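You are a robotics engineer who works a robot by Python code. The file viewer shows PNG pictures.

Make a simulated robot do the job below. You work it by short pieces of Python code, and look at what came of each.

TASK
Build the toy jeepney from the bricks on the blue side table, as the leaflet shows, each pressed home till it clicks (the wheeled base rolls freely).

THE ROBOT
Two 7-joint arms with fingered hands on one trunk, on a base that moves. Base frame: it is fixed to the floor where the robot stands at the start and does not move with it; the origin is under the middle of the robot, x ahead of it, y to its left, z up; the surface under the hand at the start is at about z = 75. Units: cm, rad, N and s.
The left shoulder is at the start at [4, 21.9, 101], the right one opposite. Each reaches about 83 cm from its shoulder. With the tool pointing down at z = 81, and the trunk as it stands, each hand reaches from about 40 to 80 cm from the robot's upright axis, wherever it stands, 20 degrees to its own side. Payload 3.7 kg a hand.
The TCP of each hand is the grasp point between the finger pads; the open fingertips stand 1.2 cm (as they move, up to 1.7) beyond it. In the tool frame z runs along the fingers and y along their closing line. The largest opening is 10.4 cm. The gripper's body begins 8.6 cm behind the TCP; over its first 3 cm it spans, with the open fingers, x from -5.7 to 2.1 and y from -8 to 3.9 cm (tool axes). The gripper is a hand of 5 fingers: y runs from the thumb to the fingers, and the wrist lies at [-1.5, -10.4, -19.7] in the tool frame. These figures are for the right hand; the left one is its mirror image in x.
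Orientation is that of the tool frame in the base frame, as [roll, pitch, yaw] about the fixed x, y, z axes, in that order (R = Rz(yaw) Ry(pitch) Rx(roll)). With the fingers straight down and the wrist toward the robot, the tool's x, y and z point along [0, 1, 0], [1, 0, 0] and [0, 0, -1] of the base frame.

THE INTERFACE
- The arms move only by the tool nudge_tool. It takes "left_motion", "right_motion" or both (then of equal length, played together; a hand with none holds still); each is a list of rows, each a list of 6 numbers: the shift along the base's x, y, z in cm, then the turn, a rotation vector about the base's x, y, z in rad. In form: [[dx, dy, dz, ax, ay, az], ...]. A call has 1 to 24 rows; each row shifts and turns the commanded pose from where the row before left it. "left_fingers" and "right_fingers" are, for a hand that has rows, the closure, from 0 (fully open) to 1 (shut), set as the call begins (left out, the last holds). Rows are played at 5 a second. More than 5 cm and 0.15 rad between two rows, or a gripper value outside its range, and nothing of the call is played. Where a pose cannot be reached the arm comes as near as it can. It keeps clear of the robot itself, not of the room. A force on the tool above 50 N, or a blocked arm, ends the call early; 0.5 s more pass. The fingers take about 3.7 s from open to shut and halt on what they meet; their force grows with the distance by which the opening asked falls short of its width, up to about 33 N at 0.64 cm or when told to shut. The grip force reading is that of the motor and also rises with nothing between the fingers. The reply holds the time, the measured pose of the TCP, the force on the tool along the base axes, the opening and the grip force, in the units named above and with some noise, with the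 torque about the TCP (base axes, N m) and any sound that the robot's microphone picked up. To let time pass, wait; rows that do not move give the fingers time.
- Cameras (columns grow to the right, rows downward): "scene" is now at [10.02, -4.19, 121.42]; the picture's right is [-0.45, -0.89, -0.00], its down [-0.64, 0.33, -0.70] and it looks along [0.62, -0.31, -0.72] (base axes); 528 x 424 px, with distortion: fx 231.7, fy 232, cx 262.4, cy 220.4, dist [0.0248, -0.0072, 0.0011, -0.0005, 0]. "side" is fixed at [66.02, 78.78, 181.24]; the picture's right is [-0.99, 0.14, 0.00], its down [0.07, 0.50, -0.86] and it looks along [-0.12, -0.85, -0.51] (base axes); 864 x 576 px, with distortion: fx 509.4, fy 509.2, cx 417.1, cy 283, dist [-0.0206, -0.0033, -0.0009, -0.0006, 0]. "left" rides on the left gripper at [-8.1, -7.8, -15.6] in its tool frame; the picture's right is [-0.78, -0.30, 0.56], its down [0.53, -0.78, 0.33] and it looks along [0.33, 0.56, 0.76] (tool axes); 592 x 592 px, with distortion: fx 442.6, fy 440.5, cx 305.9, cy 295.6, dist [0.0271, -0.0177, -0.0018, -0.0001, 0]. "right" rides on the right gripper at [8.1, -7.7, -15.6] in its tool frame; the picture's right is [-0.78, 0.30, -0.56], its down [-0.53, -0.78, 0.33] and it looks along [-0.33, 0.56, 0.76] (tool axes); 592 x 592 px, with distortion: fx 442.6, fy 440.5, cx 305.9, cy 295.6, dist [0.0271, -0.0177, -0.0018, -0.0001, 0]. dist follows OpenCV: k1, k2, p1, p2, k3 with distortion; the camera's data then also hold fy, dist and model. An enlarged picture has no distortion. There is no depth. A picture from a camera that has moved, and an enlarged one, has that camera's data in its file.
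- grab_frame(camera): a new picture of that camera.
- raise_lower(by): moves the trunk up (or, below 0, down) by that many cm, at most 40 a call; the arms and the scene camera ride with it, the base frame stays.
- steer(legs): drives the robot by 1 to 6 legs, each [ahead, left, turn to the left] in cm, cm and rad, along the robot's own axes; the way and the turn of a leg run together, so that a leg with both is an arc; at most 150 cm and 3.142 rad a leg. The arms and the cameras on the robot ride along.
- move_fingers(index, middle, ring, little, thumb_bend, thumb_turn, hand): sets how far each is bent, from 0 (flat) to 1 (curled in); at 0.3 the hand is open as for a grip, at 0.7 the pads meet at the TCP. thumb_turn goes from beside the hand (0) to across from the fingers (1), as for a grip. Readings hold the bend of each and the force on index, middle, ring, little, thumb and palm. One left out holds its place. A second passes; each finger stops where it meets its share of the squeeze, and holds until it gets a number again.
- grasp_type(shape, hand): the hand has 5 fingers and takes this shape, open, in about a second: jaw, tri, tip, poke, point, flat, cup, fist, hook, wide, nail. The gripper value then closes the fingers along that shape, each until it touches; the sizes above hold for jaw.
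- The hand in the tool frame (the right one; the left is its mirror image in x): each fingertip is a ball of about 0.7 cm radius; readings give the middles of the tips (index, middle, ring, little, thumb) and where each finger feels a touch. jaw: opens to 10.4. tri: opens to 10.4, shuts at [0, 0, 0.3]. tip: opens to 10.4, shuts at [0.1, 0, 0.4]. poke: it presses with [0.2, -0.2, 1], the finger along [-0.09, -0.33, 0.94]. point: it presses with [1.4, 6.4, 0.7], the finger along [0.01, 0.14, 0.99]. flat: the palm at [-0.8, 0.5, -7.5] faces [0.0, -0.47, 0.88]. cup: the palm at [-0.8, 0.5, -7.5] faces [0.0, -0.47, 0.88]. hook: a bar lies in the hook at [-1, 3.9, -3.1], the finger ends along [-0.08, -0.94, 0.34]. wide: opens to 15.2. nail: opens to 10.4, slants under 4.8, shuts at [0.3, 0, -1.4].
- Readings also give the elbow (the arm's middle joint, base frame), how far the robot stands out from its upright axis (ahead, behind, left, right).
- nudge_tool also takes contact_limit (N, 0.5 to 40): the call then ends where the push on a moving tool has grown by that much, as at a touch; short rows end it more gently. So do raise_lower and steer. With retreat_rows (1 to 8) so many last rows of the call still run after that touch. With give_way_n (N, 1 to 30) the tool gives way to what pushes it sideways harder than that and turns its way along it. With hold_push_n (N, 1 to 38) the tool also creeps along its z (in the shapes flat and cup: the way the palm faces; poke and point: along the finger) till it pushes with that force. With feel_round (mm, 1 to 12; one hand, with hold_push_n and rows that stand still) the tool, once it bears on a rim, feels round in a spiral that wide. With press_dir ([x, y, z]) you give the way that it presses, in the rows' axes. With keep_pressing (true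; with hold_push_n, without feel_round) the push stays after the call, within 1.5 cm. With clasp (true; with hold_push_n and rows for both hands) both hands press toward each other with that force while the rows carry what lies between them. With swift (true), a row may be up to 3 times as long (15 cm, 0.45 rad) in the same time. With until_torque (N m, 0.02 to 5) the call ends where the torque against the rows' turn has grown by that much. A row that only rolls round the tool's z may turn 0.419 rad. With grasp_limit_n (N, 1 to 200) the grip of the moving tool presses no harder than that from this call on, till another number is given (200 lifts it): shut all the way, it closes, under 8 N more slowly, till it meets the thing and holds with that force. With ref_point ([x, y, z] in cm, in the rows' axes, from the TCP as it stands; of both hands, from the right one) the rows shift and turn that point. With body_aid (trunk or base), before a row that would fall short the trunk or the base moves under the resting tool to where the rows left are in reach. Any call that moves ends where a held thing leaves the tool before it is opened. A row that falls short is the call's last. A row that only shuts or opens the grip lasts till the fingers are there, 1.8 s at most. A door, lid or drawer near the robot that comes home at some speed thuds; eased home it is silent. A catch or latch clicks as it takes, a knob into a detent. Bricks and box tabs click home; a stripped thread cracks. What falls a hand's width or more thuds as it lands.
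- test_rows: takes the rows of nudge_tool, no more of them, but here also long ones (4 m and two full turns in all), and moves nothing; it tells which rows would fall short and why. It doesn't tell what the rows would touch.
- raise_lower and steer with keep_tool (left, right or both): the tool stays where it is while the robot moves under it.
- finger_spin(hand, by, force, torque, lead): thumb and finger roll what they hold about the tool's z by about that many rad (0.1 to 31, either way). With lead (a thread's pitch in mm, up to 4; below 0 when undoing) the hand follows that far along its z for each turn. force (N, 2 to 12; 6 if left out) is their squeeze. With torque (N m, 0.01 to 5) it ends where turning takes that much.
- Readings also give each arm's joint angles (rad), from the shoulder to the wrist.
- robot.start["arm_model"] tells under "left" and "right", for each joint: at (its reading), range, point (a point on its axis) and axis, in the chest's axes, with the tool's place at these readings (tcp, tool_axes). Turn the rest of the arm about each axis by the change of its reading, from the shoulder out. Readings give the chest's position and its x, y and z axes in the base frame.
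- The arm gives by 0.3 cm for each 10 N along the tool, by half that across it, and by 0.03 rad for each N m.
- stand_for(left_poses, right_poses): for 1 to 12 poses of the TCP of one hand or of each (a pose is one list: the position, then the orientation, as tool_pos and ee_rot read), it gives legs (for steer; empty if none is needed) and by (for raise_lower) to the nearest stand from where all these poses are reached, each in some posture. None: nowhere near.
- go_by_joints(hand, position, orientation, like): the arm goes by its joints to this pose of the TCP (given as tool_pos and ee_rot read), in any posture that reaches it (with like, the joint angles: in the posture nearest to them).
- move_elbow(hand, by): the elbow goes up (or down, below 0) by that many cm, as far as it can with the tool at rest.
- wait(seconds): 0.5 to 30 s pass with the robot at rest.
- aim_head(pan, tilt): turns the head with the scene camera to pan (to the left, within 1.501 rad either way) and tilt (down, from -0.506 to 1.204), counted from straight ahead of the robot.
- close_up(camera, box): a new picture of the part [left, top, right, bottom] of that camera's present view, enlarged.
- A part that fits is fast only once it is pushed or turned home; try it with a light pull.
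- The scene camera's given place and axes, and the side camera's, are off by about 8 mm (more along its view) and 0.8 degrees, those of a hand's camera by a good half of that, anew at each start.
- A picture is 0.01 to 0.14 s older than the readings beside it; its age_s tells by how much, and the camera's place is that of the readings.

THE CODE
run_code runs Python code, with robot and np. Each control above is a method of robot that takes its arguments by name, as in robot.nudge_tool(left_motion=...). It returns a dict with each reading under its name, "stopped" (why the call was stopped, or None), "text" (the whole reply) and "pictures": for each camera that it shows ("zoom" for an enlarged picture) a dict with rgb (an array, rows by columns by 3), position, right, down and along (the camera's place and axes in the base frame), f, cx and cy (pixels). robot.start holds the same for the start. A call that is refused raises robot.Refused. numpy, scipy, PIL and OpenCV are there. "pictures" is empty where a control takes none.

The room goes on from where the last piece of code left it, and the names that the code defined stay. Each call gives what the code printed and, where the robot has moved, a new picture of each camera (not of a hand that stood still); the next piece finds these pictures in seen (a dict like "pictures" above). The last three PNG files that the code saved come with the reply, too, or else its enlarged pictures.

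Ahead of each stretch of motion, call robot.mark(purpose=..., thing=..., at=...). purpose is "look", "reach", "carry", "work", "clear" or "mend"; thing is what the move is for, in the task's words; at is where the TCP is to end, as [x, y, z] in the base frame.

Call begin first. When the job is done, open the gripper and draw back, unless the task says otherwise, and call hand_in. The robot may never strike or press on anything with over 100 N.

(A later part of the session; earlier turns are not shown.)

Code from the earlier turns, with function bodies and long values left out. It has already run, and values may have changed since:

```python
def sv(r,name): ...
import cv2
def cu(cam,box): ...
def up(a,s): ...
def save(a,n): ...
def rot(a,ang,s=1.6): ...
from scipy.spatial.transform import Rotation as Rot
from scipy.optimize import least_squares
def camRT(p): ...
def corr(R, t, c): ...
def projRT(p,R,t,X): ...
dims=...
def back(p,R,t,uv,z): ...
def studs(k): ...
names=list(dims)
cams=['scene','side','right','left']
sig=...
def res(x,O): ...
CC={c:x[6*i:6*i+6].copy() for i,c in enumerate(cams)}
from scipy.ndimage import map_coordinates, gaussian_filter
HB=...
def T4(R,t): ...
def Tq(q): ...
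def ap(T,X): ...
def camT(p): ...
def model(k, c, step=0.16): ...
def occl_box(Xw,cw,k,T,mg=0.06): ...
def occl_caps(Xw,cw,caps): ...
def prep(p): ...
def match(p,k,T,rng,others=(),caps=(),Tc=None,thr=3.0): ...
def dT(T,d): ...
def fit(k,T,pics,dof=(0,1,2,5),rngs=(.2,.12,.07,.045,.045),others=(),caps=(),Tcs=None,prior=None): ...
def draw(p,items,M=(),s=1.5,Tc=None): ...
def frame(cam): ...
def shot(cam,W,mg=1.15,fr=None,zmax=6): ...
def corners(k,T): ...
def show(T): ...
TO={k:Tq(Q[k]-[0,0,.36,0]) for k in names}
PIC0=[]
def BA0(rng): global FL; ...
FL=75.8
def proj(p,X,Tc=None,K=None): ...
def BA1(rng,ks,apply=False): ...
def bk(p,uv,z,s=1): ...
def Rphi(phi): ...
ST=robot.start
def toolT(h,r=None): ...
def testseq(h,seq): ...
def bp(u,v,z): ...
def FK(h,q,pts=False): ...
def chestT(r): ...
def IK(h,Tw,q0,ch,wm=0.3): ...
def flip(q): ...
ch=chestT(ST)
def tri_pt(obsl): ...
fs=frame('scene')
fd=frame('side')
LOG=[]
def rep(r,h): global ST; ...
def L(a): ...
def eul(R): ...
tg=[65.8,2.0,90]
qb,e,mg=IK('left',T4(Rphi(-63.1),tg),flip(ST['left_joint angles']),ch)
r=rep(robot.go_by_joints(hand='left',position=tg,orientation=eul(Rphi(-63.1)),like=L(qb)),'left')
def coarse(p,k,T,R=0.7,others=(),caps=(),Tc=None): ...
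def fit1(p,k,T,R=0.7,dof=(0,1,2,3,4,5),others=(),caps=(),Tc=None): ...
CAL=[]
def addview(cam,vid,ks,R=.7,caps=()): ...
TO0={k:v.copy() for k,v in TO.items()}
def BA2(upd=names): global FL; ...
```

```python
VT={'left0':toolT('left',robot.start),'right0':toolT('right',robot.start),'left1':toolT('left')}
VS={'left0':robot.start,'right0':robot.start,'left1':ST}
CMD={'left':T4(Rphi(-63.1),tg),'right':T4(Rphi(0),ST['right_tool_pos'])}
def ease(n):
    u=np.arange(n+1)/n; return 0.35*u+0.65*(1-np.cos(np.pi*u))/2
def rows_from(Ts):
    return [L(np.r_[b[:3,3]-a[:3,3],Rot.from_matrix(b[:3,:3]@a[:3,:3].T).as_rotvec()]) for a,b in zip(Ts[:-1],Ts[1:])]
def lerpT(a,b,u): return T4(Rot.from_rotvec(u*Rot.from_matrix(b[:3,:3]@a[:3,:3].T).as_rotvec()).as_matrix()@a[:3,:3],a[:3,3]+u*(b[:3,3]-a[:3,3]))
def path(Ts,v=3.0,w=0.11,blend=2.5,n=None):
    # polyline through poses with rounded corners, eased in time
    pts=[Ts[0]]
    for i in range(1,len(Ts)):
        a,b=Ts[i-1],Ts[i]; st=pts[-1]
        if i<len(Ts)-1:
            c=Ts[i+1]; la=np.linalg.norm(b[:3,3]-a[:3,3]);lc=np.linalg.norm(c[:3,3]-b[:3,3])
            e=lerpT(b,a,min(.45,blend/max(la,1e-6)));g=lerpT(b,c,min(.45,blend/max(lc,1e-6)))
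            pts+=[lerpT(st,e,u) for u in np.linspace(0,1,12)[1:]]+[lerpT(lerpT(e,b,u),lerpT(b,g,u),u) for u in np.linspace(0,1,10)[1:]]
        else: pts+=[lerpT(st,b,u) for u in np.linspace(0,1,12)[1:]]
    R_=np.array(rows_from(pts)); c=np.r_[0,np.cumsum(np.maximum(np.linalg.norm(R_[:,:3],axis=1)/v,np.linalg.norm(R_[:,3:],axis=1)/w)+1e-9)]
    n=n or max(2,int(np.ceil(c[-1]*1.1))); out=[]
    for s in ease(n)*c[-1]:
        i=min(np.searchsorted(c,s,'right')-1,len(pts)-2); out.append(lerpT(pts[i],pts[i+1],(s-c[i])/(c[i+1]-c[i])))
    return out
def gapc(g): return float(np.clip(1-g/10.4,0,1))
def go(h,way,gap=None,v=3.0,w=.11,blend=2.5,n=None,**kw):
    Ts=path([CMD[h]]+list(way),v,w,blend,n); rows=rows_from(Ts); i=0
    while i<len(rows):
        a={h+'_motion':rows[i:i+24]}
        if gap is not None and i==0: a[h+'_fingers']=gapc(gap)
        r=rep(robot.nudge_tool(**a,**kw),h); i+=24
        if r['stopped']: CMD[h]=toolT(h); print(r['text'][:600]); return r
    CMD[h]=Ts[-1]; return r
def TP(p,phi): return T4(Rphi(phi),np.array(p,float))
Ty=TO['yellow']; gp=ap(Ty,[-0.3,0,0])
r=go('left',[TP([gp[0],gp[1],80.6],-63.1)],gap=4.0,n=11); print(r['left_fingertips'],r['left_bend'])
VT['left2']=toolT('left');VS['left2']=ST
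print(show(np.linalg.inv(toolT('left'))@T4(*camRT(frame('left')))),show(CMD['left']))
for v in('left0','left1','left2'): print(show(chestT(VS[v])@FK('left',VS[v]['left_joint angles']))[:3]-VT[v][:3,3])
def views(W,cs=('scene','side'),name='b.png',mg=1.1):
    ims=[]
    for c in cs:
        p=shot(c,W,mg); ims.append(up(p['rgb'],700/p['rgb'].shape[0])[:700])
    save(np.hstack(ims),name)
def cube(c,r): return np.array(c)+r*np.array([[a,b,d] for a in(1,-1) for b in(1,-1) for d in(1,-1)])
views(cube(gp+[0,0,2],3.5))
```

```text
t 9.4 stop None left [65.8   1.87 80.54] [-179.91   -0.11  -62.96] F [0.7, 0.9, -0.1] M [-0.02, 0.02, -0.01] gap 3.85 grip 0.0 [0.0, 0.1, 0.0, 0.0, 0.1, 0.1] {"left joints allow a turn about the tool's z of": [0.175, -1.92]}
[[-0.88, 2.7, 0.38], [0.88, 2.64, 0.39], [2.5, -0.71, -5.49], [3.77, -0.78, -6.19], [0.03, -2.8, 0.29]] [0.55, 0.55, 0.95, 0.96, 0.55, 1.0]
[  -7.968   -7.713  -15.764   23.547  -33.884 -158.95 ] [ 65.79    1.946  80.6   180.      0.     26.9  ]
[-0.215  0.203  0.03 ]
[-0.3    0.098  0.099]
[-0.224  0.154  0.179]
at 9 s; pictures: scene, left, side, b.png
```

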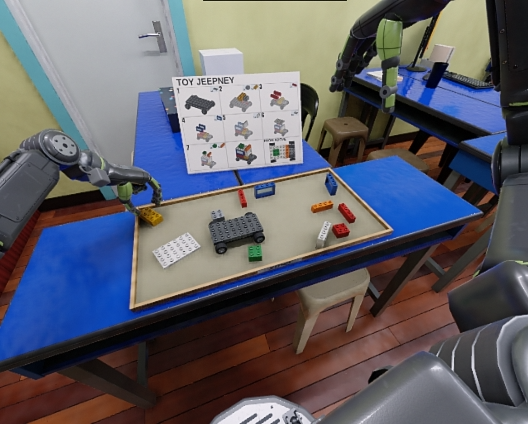

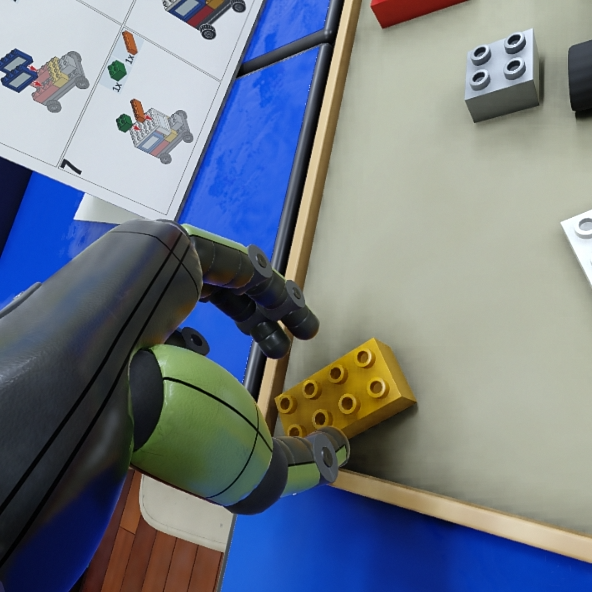

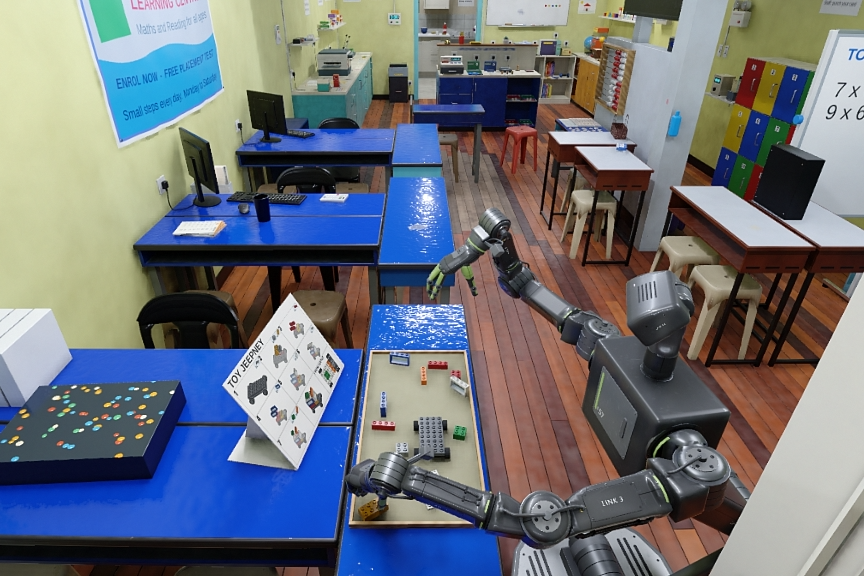

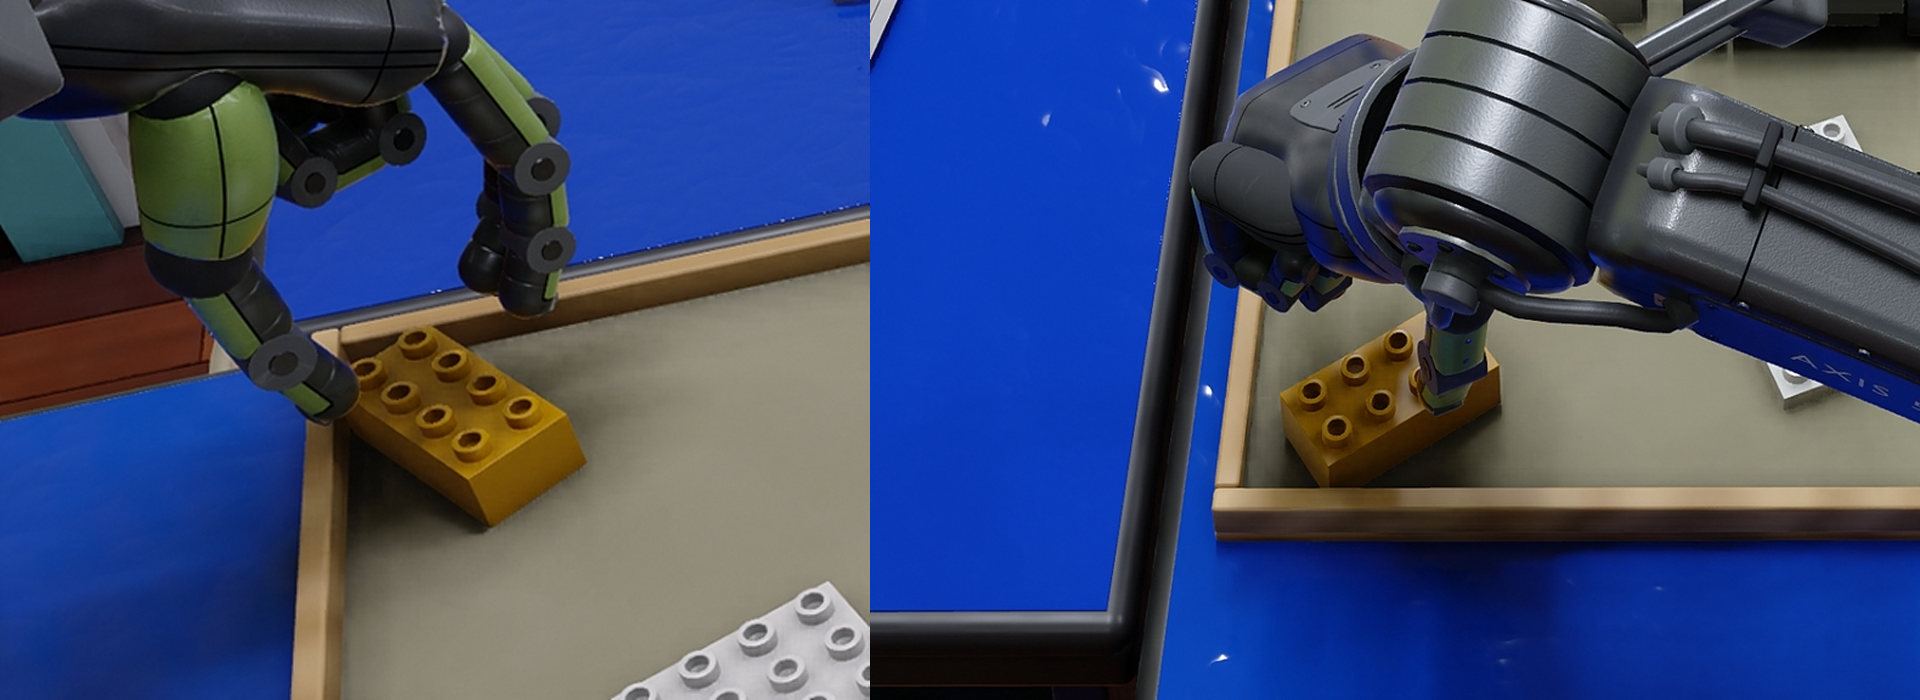

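```python
def fcaps(h,r=None,T=None):
    r=r or ST; T=toolT(h,r) if T is None else T; F=np.array(r[h+'_fingertips']); caps=[]; sx=1 if h=='right' else -1
    for i in(0,1,2,3):
        if F[i,2]>-3:
            sl=np.interp(F[i,1],[.7,6],[.36,-.14]); caps.append((ap(T,F[i]),ap(T,F[i]+3.5*np.array([0,sl,-1])),.95))
    sl=np.interp(-F[4,1],[.7,6],[.75,.1]); d=np.array([0,-sl,-1]);d/=np.linalg.norm(d)
    caps.append((ap(T,F[4]),ap(T,F[4]+1.2*d),1.0)); caps.append((ap(T,F[4]+1.8*d),ap(T,F[4]+5*d),1.3))
    return caps
addview('left','left2',['yellow','grey'],caps=fcaps('left'))
for v,m in CAL: m['p']['tool']=VT.get(v)
MNT={}
MNT['left']=T4(Rot.from_euler('xyz',[23.65,-33.9,-159.1],degrees=True).as_matrix(),[-8.06,-7.68,-15.65])
MNT['right']=T4(Rot.from_euler('xyz',[23.72,33.75,159.27],degrees=True).as_matrix(),[8.05,-7.66,-15.62])
def camRT0(p):
    R=np.stack([p['right'],p['down'],p['along']],1).astype(float); u,_,vt=np.linalg.svd(R); return u@vt,np.array(p['position'],float)
def camRT(p):
    if HYP=='B' and p.get('tool') is not None: T=p['tool']@MNT[p['cam']]; return T[:3,:3],T[:3,3]
    return camRT0(p)
for HYP in 'AB': print(HYP); BA2(['yellow','base'])
```

```text
yellow 0.88 266 0.26 [ 0.132 -0.008 -0.141 -0.008 -0.258  0.049]
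grey 0.91 202 0.43 [ 0.065 -0.191 -0.21   0.225  0.444 -0.249]
A
scene [ 0.083 -0.447  0.338  1.132 -0.073  0.085] [0.133 0.169 0.188 0.063 0.119 0.119]
side [-0.399 -0.474  0.799  0.299 -0.072 -0.014] [0.236 0.202 0.236 0.062 0.139 0.1  ]
right [-0.32  -0.181  0.281  0.049  0.038 -0.643] [0.148 0.108 0.192 0.104 0.087 0.123]
left [ 0.208 -0.253 -0.244  0.104  0.215  0.336] [0.136 0.095 0.175 0.094 0.077 0.119]
base [ 49.554 -16.605  79.171   0.      0.     83.396]
yellow [66.087  2.066 77.891  0.     0.    26.898]
cost 230.7089883676555 FL 75.97409758582488 0.23039706240879118 scale -0.00601052144933954 0.001774335566278881
['left0', 'left1', 'left2', 'right0', 'scene0', 'side0']
[[-0.018 -0.01  -0.021  0.071 -0.018  0.012]
 [ 0.008  0.015  0.027 -0.059  0.007  0.044]
 [ 0.012 -0.007 -0.007 -0.007  0.019 -0.042]
 [-0.003 -0.002  0.001  0.002  0.002 -0.026]
 [ 0.    -0.002  0.     0.014 -0.001  0.001]
 [-0.001 -0.002  0.001  0.004 -0.001 -0.   ]]
B
scene [ 0.355 -0.264  0.201  1.118 -0.05   0.106] [0.133 0.169 0.189 0.063 0.119 0.118]
side [-0.411 -0.627  0.275  0.283 -0.056 -0.006] [0.237 0.202 0.236 0.062 0.139 0.1  ]
right [-0.122  0.122  0.313 -0.02   0.016 -0.571] [0.148 0.108 0.192 0.104 0.087 0.123]
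left [ 0.284 -0.311 -0.161  0.11   0.288  0.363] [0.136 0.095 0.176 0.094 0.078 0.119]
base [ 49.475 -16.846  78.846   0.      0.     83.372]
yellow [66.127  1.942 77.555  0.     0.    26.866]
cost 233.3547014987023 FL 75.6397314900456 0.23053707786152144 scale 0.0007359253281439523 0.0017784801168493488
['left0', 'left1', 'left2', 'right0', 'scene0', 'side0']
[[ 0.003 -0.001  0.012  0.047 -0.024 -0.043]
 [ 0.022 -0.045 -0.017  0.016  0.046 -0.002]
 [-0.022  0.043  0.005 -0.058 -0.011  0.059]
 [-0.001  0.001  0.001 -0.001  0.001 -0.023]
 [ 0.001 -0.001  0.     0.014 -0.001  0.001]
 [-0.001 -0.002  0.     0.003 -0.001 -0.   ]]
at 9 s; pictures: a.png
```

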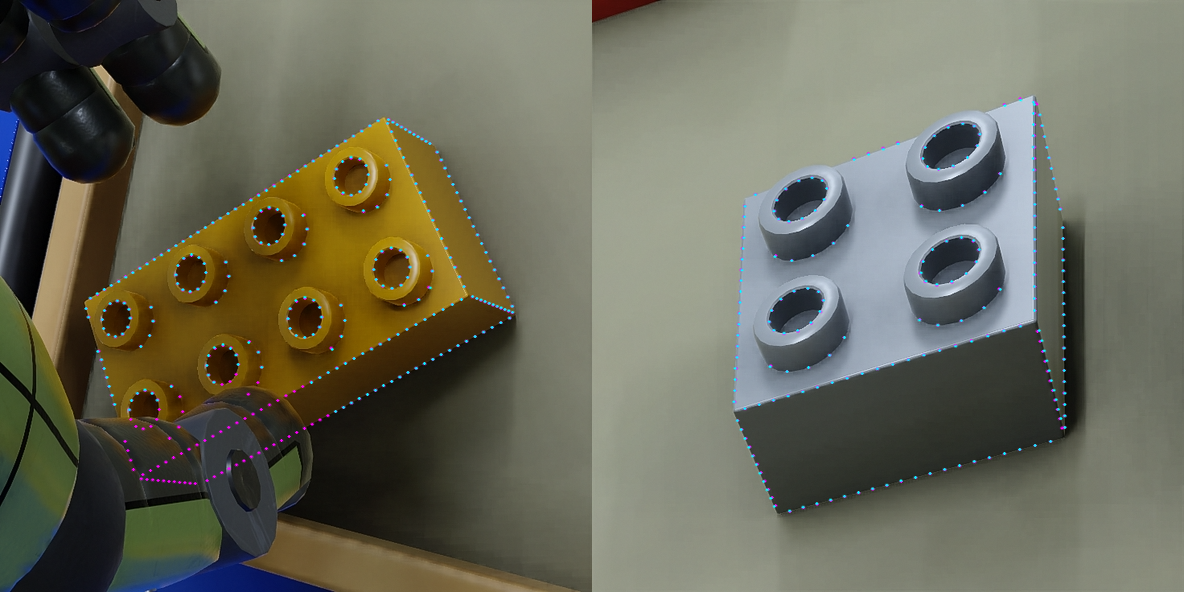

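```python
def frame(cam):
    p=dict(robot.grab_frame(camera=cam)['pictures'][cam]); p['cam']=cam; p['tool']=toolT(cam) if cam in MNT else None; return p
_shot=shot
def shot(cam,W,mg=1.15,fr=None,zmax=6):
    p=_shot(cam,W,mg,fr,zmax); p['tool']=toolT(cam) if cam in MNT else None; return p
def sphere(p,c,r,n=36):
    cw=camT(p)[:3,3]; d=(c-cw)/np.linalg.norm(c-cw); a=np.cross(d,[0,0,1.]);a/=np.linalg.norm(a);b=np.cross(d,a); th=np.arange(n)*2*np.pi/n
    return proj(p,c+r*(np.outer(np.cos(th),a)+np.outer(np.sin(th),b)))
def dots(im,uv,s,col=(255,0,255)):
    for u in uv: cv2.circle(im,tuple(np.round(((u+.5)*s-.5)*8).astype(int).tolist()),9,col,-1,cv2.LINE_AA,3)
def bright(a,g=.6): return (255*(np.asarray(a)/255.)**g).astype('uint8')
Fw=ap(toolT('left'),np.array(ST['left_fingertips'])[[0,1,4]])
TIPP={}
for c,nm in(('left','a.png'),('scene','b.png'),('side','c.png')):
    p=shot(c,np.vstack([cube(f,.9) for f in Fw])); TIPP[c]=p; s=dict(left=1.6,scene=3,side=3.5)[c]; im=bright(up(p['rgb'],s)).copy()
    for f in Fw: dots(im,sphere(p,f,.7),s)
    if c!='left':
        u=(proj(p,Fw.mean(0))[0]*s).astype(int); im=im[max(0,u[1]-350):u[1]+350,max(0,u[0]-450):u[0]+450]
    save(im,nm)
```

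```text
at 9 s; pictures: a.png, b.png, c.png
```

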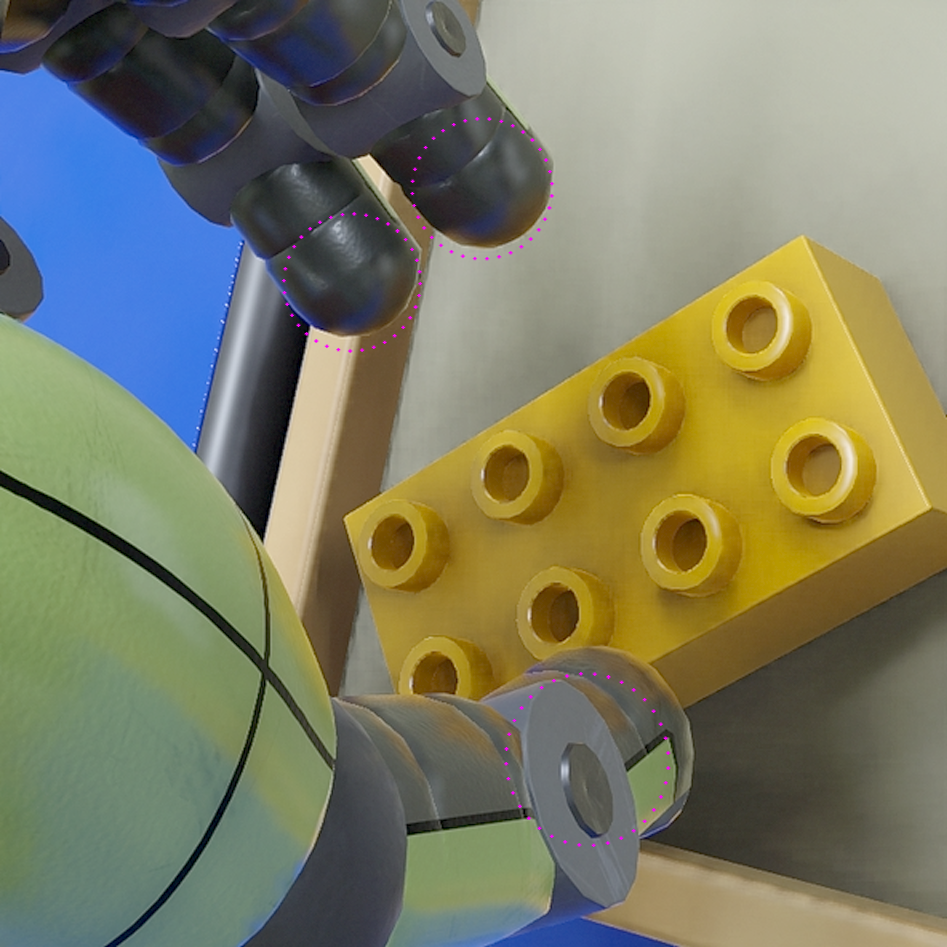

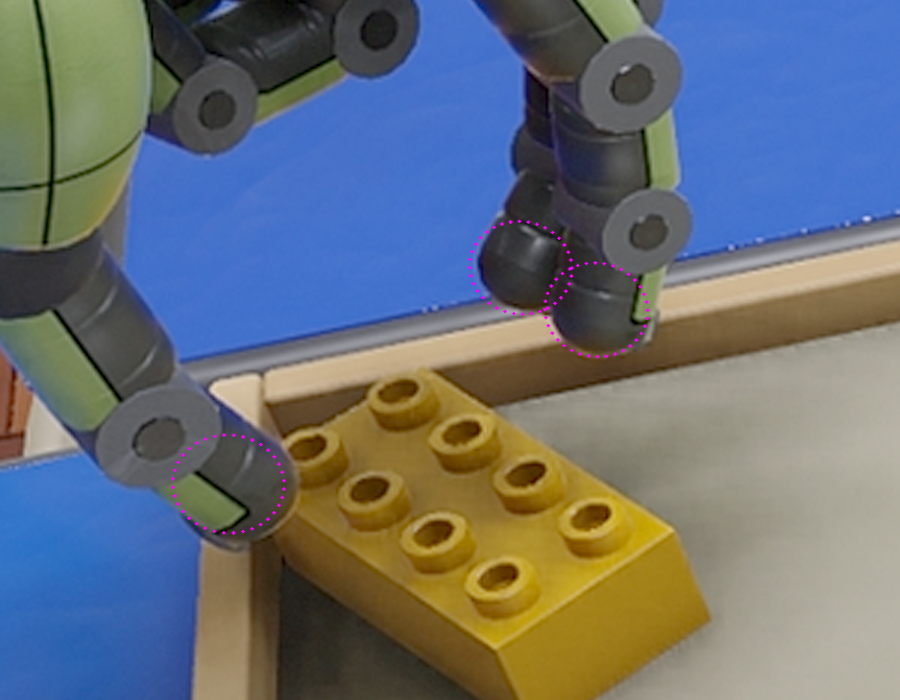

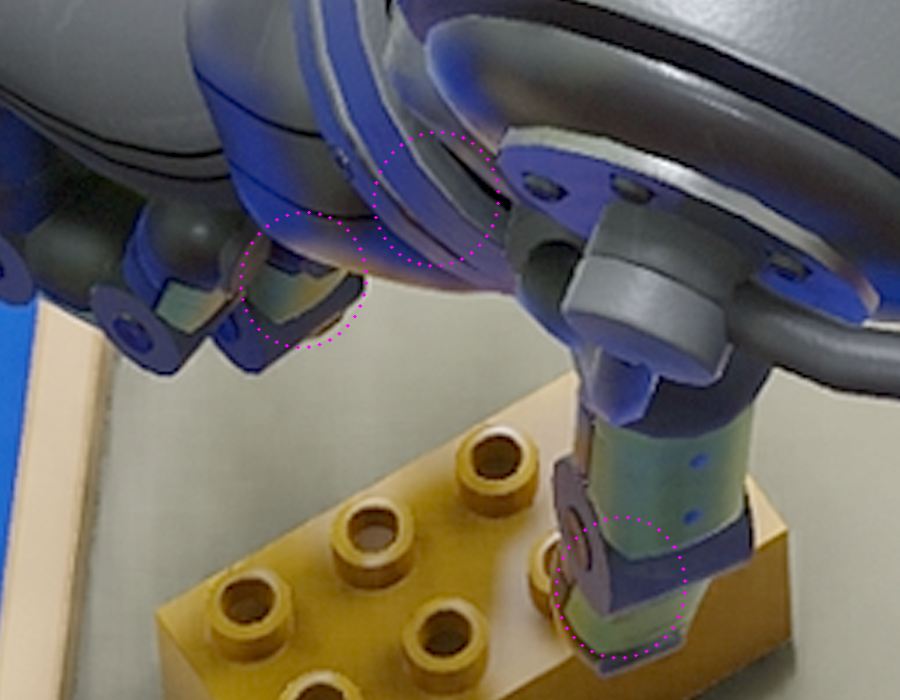

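```python
HYP='B'
for k in names: TO[k]=TO0[k].copy()
Ty=TO['yellow']; gp=ap(Ty,[-0.35,-0.15,0])
def bias(h): return CMD[h][:3,3]-toolT(h)[:3,3]
r=go('left',[TP(np.array([gp[0],gp[1],FL+1.72])+bias('left'),-63.2)],v=.6,contact_limit=4)
def still(h,n=2,**kw):
    r=rep(robot.nudge_tool(**{h+'_motion':[[0]*6]*n},**kw),h); return r
if not r['stopped']:
    r=still('left',1,left_fingers=1.0,grasp_limit_n=20); print(r['text'])
views(cube(gp,3.5),('scene','left'))
```

```text
t 11.1 stop None left [65.89  1.7  77.44] [-179.91   -0.11  -62.96] F [0.1, -0.3, 0.1] M [0.01, -0.04, 0.01] gap 3.85 grip 0.0 [0.1, 0.0, 0.0, 0.0, 0.0, 0.0] {"left joints allow a turn about the tool's z of": [0.175, -1.92]}
t 12.4 stop None left [65.89  1.69 77.47] [-179.91   -0.11  -62.96] F [-0.7, -0.6, -0.7] M [-0.02, 0.02, -0.01] gap 2.65 grip 20.4 [8.9, 9.1, 0.0, 0.0, 18.3, 0.0] {'left_mean force': [-0.09, -0.01, 0.04], 'left_touch': [[-0.88, 1.59, 0.33], [0.79, 1.64, 0.37], None, None, [-0.03, -1.63, 0.34]], 'right_mean force': [0.11, -0.05, -0.04], "left joints allow a turn about the tool's z of": [0.175, -1.92]}
clock: 12.4
left_tool_pos: [65.89, 1.69, 77.47]
left_ee_rot: [-3.14, -0.002, 0.472]
left_contact_force: [-0.7, -0.6, -0.7]
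left_mean force: [-0.09, -0.01, 0.04]
left_moment: [-0.02, 0.02, -0.01]
left_finger_gap: 2.65
left_grip_force: 20.4
left_shape: tri
left_bend: [0.6, 0.6, 0.98, 0.99, 0.59, 1.0]
left_finger forces: [8.9, 9.1, 0.0, 0.0, 18.3, 0.0]
left_fingertips: [[-0.89, 2.01, 0.44], [0.8, 2.14, 0.42], [2.49, -0.7, -6.06], [3.6, -0.79, -6.63], [-0.08, -2.02, 0.28]]
left_touch: [[-0.88, 1.59, 0.33], [0.79, 1.64, 0.37], -, -, [-0.03, -1.63, 0.34]]
left_joint angles: [1.374, 0.101, -1.107, 0.63, 1.497, -1.148, -0.709]
left_elbow: [35.18, 23.47, 95.45]
right_tool_pos: [40.24, -37.69, 108.82]
right_ee_rot: [-3.14, -0.001, 1.572]
right_contact_force: [-0.2, 0.1, -0.1]
right_mean force: [0.11, -0.05, -0.04]
right_moment: [0.01, -0.01, 0.01]
right_finger_gap: 10.37
right_grip_force: 0.0
right_shape: jaw
right_bend: [0.3, 0.3, 0.3, 0.3, 0.3, 0.97]
right_finger forces: [0.0, 0.1, 0.0, 0.1, 0.0, 0.0]
right_fingertips: [[0.6, 5.77, 0.32], [-1.1, 5.89, 0.4], [-2.74, 5.92, 0.02], [-4.27, 5.67, -1.92], [0.03, -5.93, 0.18]]
right_joint angles: [1.71, 1.15, -0.686, 1.782, -1.695, 2.014, -2.627]
right_elbow: [17.97, -50.28, 104.12]
left joints allow a turn about the tool's z of: [0.175, -1.92]
trunk travel left (down, up): [-24.6, 22.5]
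robot x, y, heading: [-0.01, 0.01, -0.005]
stands out: [72.5, 42.0, 30.9, 57.9]
chest position: [0.12, -0.11, 100.86]
chest axes: [[1.0, 0.0, -0.0019], [0.0, 1.0, 0.0017], [0.0019, -0.0017, 1.0]]
head pan, tilt: [-0.469, 0.799]
at 12 s; pictures: scene, left, side, b.png
```

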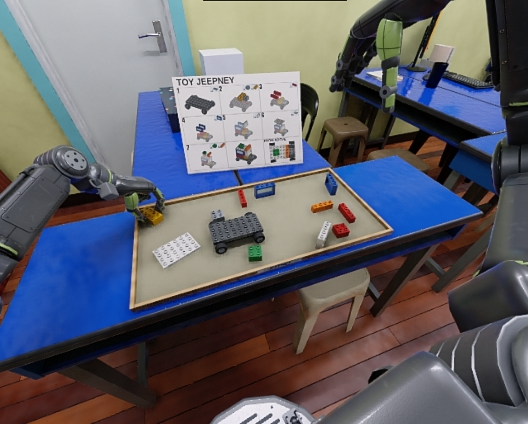

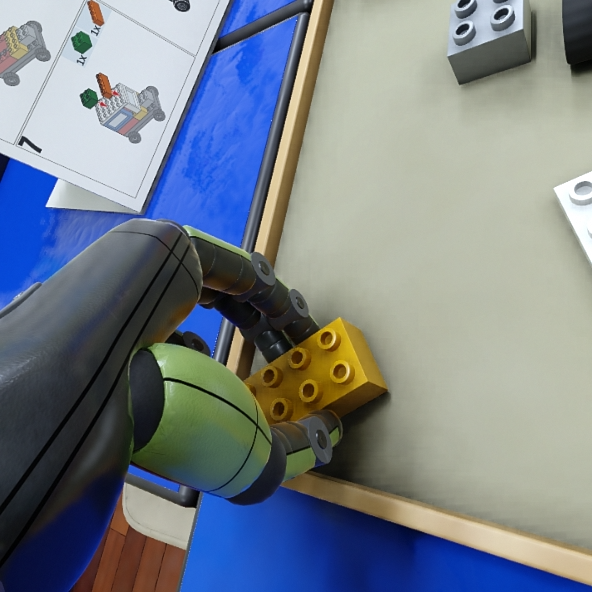

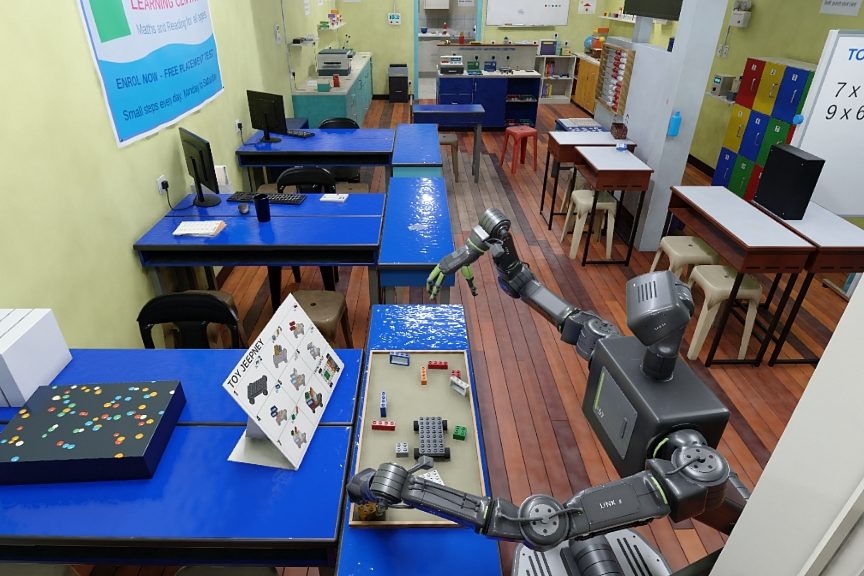

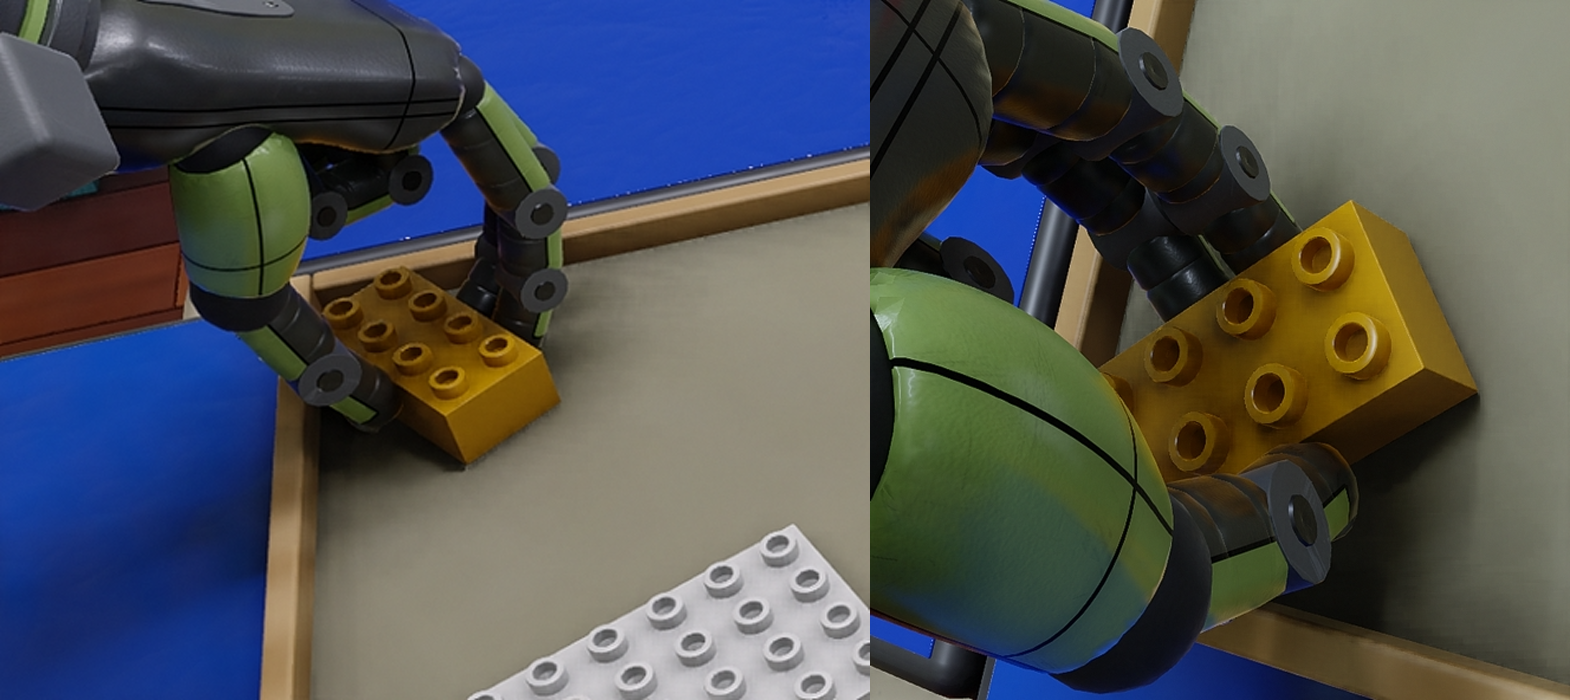

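```python
_fc=fcaps
def fcaps(h,r=None,T=None):
    T=toolT(h,r) if T is None else T
    return _fc(h,r,T)+[(ap(T,[0,-4.3,-4.5]),ap(T,[0,-4.0,-9]),2.0),(ap(T,[0,-4,-11]),ap(T,[0,2,-7.5]),2.6)]
inv=np.linalg.inv
GR={}
def inhand(h,k,T0=None,R=.5,pic='a.png'):
    T0=toolT(h)@GR[h] if T0 is None else T0
    p=shot(h,corners(k,T0),1.25); T,m,s=fit1(p,k,T0,R,caps=fcaps(h))
    T,M=fit(k,T,[p],range(6),(.15,.1,.06,.04,.03),caps=fcaps(h)); m=M[0]
    GR[h]=inv(toolT(h))@T; print(k,'score',round(s,2),len(m['off']),np.median(np.abs(m['off'])).round(2),'world',show(T),'in tool',show(GR[h]))
    if pic: save(draw(p,[(k,T)],[m],1.3),pic)
    return T,p,m
T,p,m=inhand('left','yellow',TO['yellow'])
# targets in the base brick's frame (origin: middle of its deck; +x = front)
def Tl(u,v,z,yaw): return Tq(np.array([u,v,z,np.radians(yaw)]))
h1=1.92
GOAL=dict(yellow=(1.6,0,h1,90),grey=(4.8,0,h1,0),red1=(-3.2,-2.4,h1,0),red2=(-3.2,2.4,h1,0),blue1=(-3.2,-2.4,3*h1,0),blue2=(-3.2,2.4,3*h1,0),white=(2.4,0,3*h1,90),plate=(-1.6,0,3*h1+.64,0),green=(-3.2,0,4*h1+.64,0),orange=(2.4,0,4*h1+.64,90))
def phiof(T): return np.degrees(np.arctan2(T[1,1],T[0,1]))
def wrap(a): return (a+180)%360-180
GL={}
def choose(h,k,phi):
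    g=GOAL[k]; c=[Tl(*g[:3],g[3]+a) for a in((0,90,180,270) if dims[k]==(2,2) else (0,180))]
    GL[k]=min(c,key=lambda T:abs(wrap(phiof(TO['base']@T@inv(GR[h]))-phi)))
def upT(T,dz): T=T.copy();T[2,3]+=dz;return T
def cmdfor(h,Tt):
    Tm=toolT(h); return T4(Tt[:3,:3]@Tm[:3,:3].T@CMD[h][:3,:3],Tt[:3,3]+bias(h))
choose('left','yellow',-96.6)
Tt=cmdfor('left',upT(TO['base']@GL['yellow']@inv(GR['left']),1.0)); print(show(Tt))
way=[upT(CMD['left'],7.5),upT(Tt,3),Tt]
print(robot.test_rows(left_motion=rows_from(path([CMD['left']]+way,2.5)))['text'])
```

```text
yellow score 0.73 206 0.21 world [66.211  1.653 77.699  0.967 -0.442 27.633] in tool [   0.269    0.179   -0.229 -179.123    0.326   -0.59 ]
[ 49.397 -15.013  81.486 179.026   0.428  -7.469]
every row is in reach
left fingertips at the last pose, as now bent (base frame): [[48.3, -16.9, 81.2], [49.9, -17.2, 81.1], [52.0, -14.6, 87.5], [53.1, -14.6, 88.1], [49.7, -13.1, 81.2]]
at 12 s; pictures: scene, side, a.png
```

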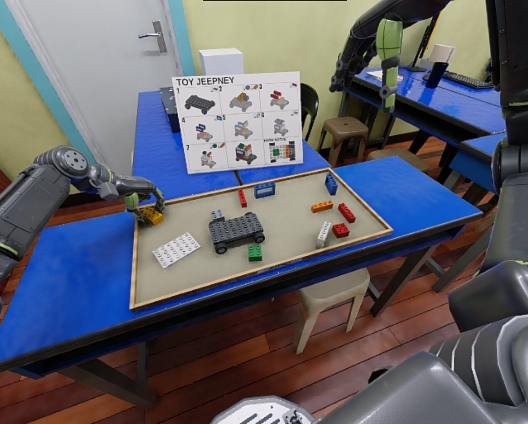

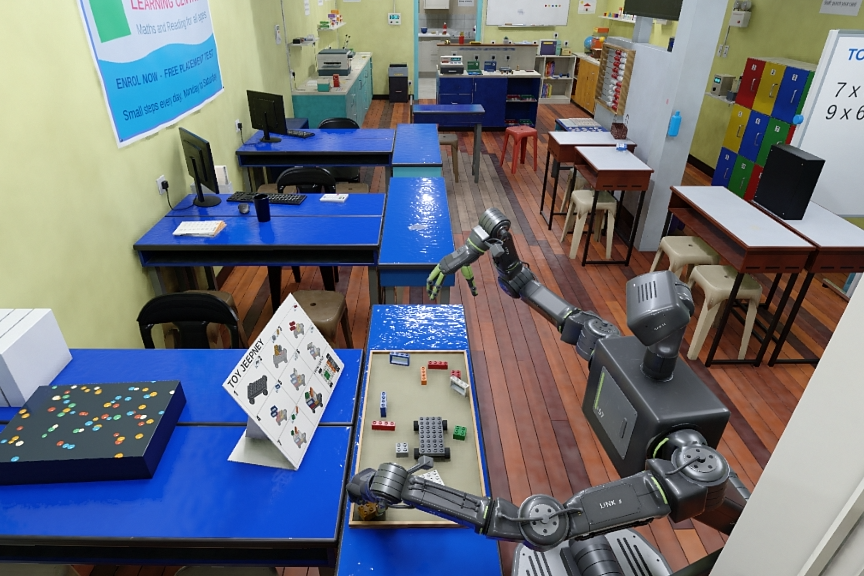

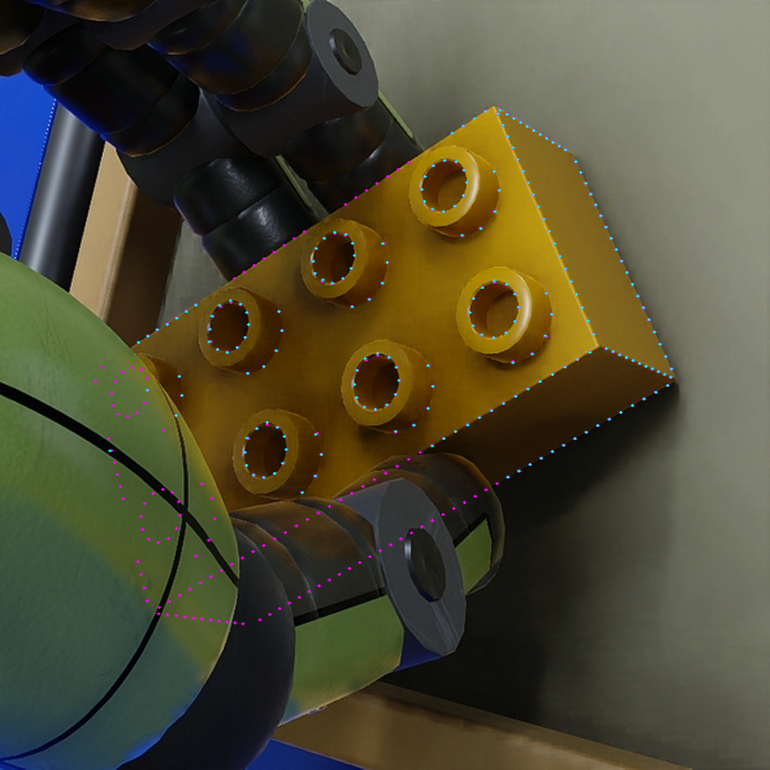

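```python
robot.mark(purpose='carry',thing='yellow 2x4 brick',at=L(Tt[:3,3]-[0,0,1]))
r=go('left',way,v=2.5)
PLACED={'base':np.eye(4)}
def fitasm(Tb,pics,dof,extra=(),caps=(),rngs=(.15,.1,.06,.04),parts=None):
    Tb=Tb.copy(); dof=list(dof); Tcs=[camT(p) for p in pics]
    for rng in rngs:
        M=[]
        for p,Tc in zip(pics,Tcs):
            for k in parts or PLACED:
                oth=[(k2,Tb@T2) for k2,T2 in PLACED.items() if k2!=k]+list(extra)
                m=match(p,k,Tb@PLACED[k],rng,oth,caps,Tc); m['Xb']=ap(PLACED[k],m['X']); m['Tc']=Tc; M.append(m)
        def f(x):
            d=np.zeros(6);d[dof]=x;T2=dT(Tb,d)
            r=[((proj(m['p'],ap(T2,m['Xb']),m['Tc'])-m['uv'])*m['n']).sum(1)*m['w']/max(.5,rng*m['sc']/5) for m in M if len(m['X'])]
            return np.concatenate(r+[x*np.array([1,1,1,5,5,5])[dof]])
        s=least_squares(f,np.zeros(len(dof)),loss='cauchy'); d=np.zeros(6);d[dof]=s.x;Tb=dT(Tb,d)
    return Tb,M
def asmW(): return np.vstack([corners(k,TO['base']@T) for k,T in PLACED.items()])
def relerr(k,Tb,T):
    E=inv(Tb)@T; g=GL[k]; return np.r_[E[:3,3]-g[:3,3],np.degrees(Rot.from_matrix(E[:3,:3]@g[:3,:3].T).as_rotvec())]
def measure(h,k,cs=('scene',),ref='base',R=.4):
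    caps=fcaps(h); T,p,m=inhand(h,k,R=.25,pic=None); im1=draw(p,[(k,T)],[m],1.2)
    pb=shot(h,asmW(),1.05); Tr,s=coarse(pb,ref,TO['base']@PLACED[ref],R,[(k,T)]+[(k2,TO['base']@T2) for k2,T2 in PLACED.items() if k2!=ref],caps)
    Tb,M=fitasm(Tr@inv(PLACED[ref]),[pb],range(6),[(k,T)],caps); e=relerr(k,Tb,T)
    print(' hand cam: base',show(Tb),round(s,2),'ERR',e)
    save(np.hstack([im1,draw(pb,[],M,1.2)]),'a.png'); out={'hand':(Tb,T,e)}; ims=[]
    for c in cs:
        q=shot(c,np.vstack([asmW(),corners(k,T)]),1.05); Tb2,M=fitasm(TO['base'],[q],(0,1,5),[(k,T)],caps,(.2,.12,.07,.05))
        T2,M2=fit(k,Tb2@inv(Tb)@T,[q],(0,1,5),(.15,.1,.06,.05),[(k2,Tb2@Tx) for k2,Tx in PLACED.items()],caps); e2=relerr(k,Tb2,T2)
        print(' ',c,': base',show(Tb2),'ERR',e2,len(M2[0]['off'])); out[c]=(Tb2,T2,e2); ims.append(draw(q,[],M+M2,700/q['rgb'].shape[0])[:700])
    if ims: save(np.hstack(ims),'b.png')
    return out
ME=measure('left','yellow')
```

```text
t 15.9 stop None left [ 49.44 -14.96  81.6 ] [178.82   0.8  -97.28] F [-0.7, 0.2, -0.3] M [-0.01, 0.02, 0.0] gap 2.48 grip 20.0 [9.4, 8.7, 0.0, 0.1, 18.2, 0.1] {'left_touch': [[-0.88, 1.69, 0.39], [0.81, 1.6, 0.35], None, None, [-0.12, -1.6, 0.24]], "left joints allow a turn about the tool's z of": [0.524, -2.443]}
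yellow score 0.77 203 0.2 world [ 49.612 -15.084  81.827  -0.83    0.747  -6.379] in tool [   0.183    0.106   -0.227 -179.663    0.074   -0.896]
 hand cam: base [ 49.329 -16.75   78.994   0.298   0.002  83.494] 0.66 ERR [ 0.088 -0.078  0.914  0.448  0.829  0.13 ]
  scene : base [ 49.459 -16.837  78.846   0.      0.     83.347] ERR [ 0.1   -0.128  0.914  0.447  0.829  0.215] 260
at 16 s; pictures: scene, left, side, a.png, b.png
```

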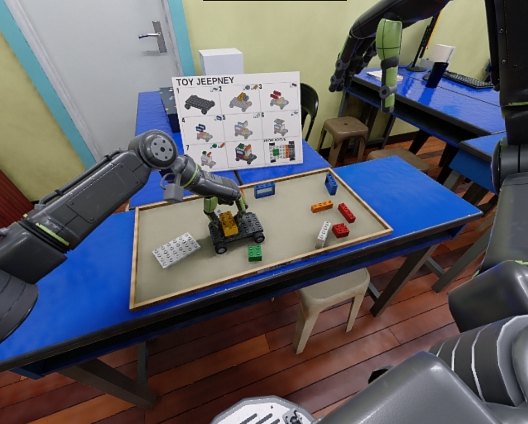

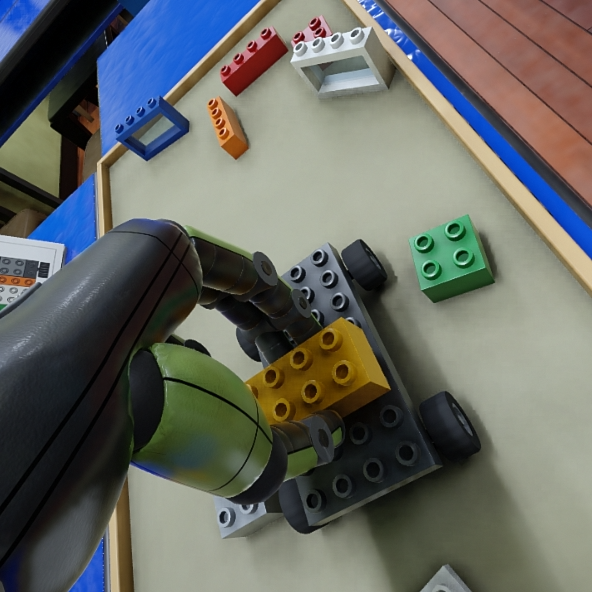

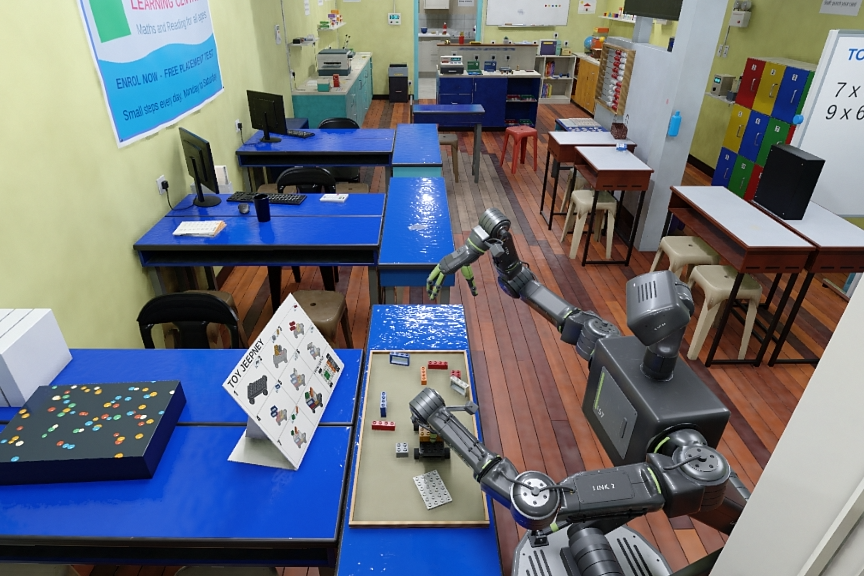

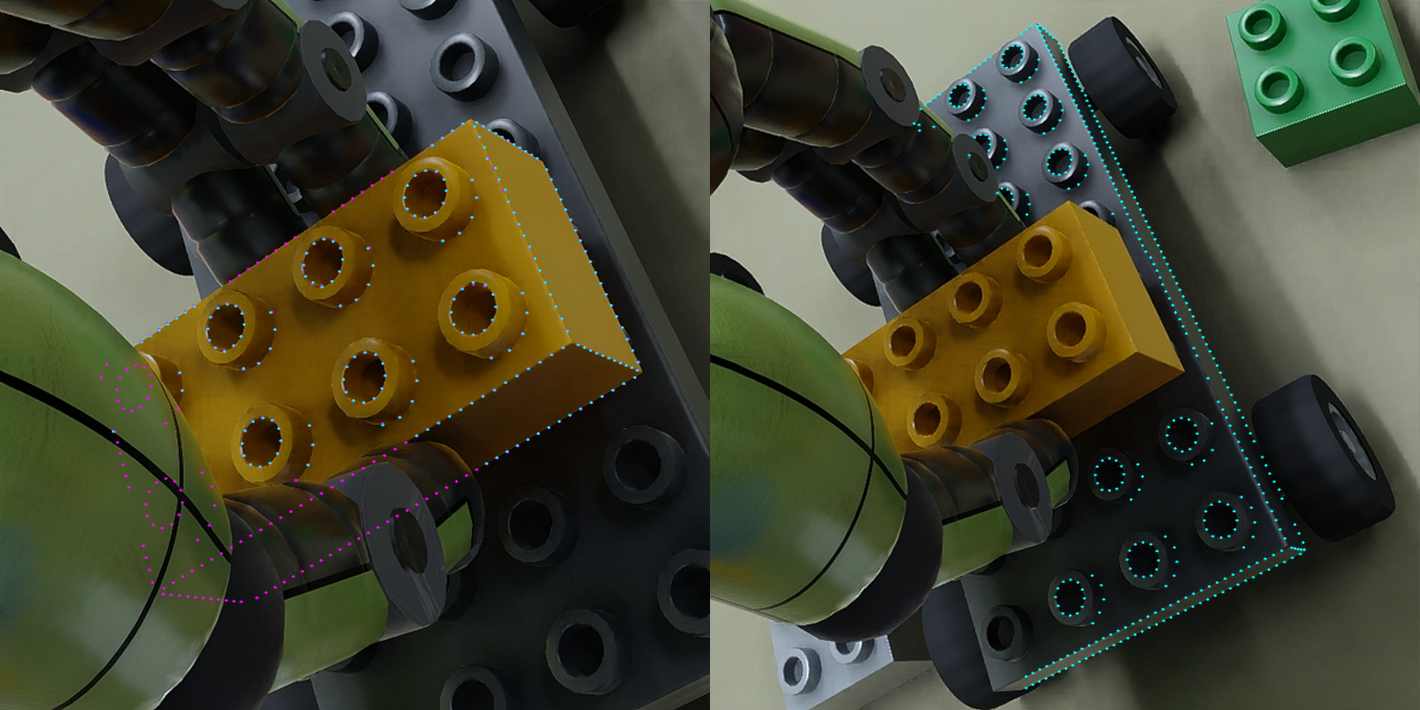

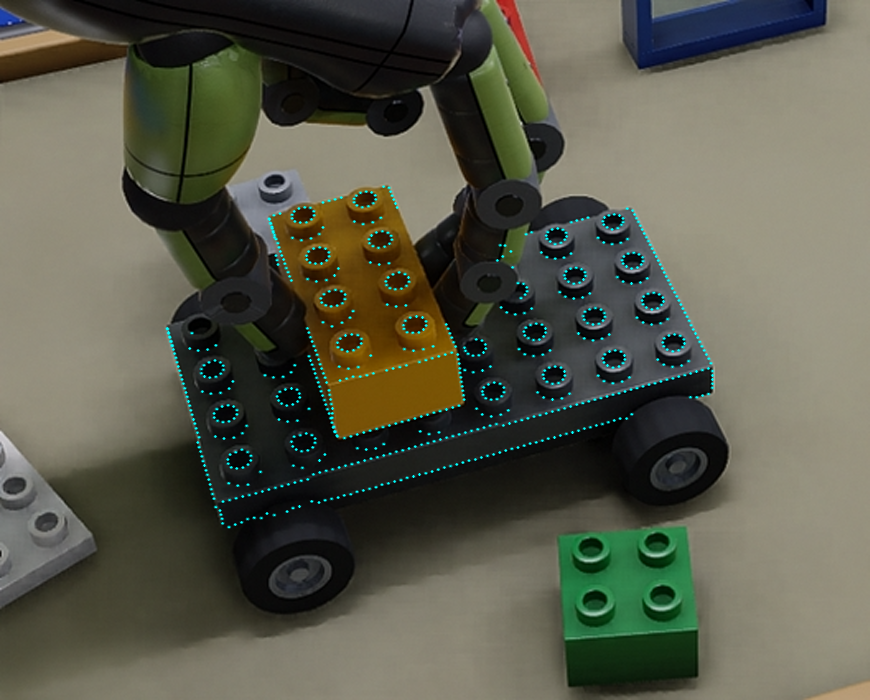

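```python
def aim(h,k,ME,dz,ws=0.4):
    Tb,T,e=ME['hand']; g=GL[k].copy(); g[2,3]+=dz
    oth=[v[2] for c,v in ME.items() if c!='hand']
    if oth and ws: g[:2,3]-=ws*(np.mean(oth,0)[:2]-e[:2])
    return cmdfor(h,Tb@g@inv(GR[h]))
r=go('left',[aim('left','yellow',ME,.52)],n=2)
ME=measure('left','yellow')
```

```text
t 16.7 stop None left [ 49.19 -15.08  81.16] [179.91   0.   -97.85] F [-0.2, -0.2, 0.1] M [0.03, -0.03, 0.01] gap 2.48 grip 20.1 [9.4, 8.9, 0.1, 0.1, 18.3, 0.0] {'left_touch': [[-0.85, 1.61, 0.41], [0.87, 1.57, 0.31], None, None, [-0.07, -1.59, 0.22]], "left joints allow a turn about the tool's z of": [0.524, -2.269]}
yellow score 0.79 203 0.21 world [ 49.359 -15.212  81.382   0.196  -0.049  -6.979] in tool [   0.186    0.108   -0.222 -179.713    0.05    -0.87 ]
 hand cam: base [ 49.255 -16.76   78.931   0.208  -0.139  83.419] 0.7 ERR [-0.044  0.083  0.527 -0.258 -0.058 -0.398]
  scene : base [ 49.447 -16.827  78.846   0.      0.     83.357] ERR [-0.029  0.032  0.527 -0.258 -0.058 -0.271] 265
at 17 s; pictures: scene, left, side, a.png, b.png
```

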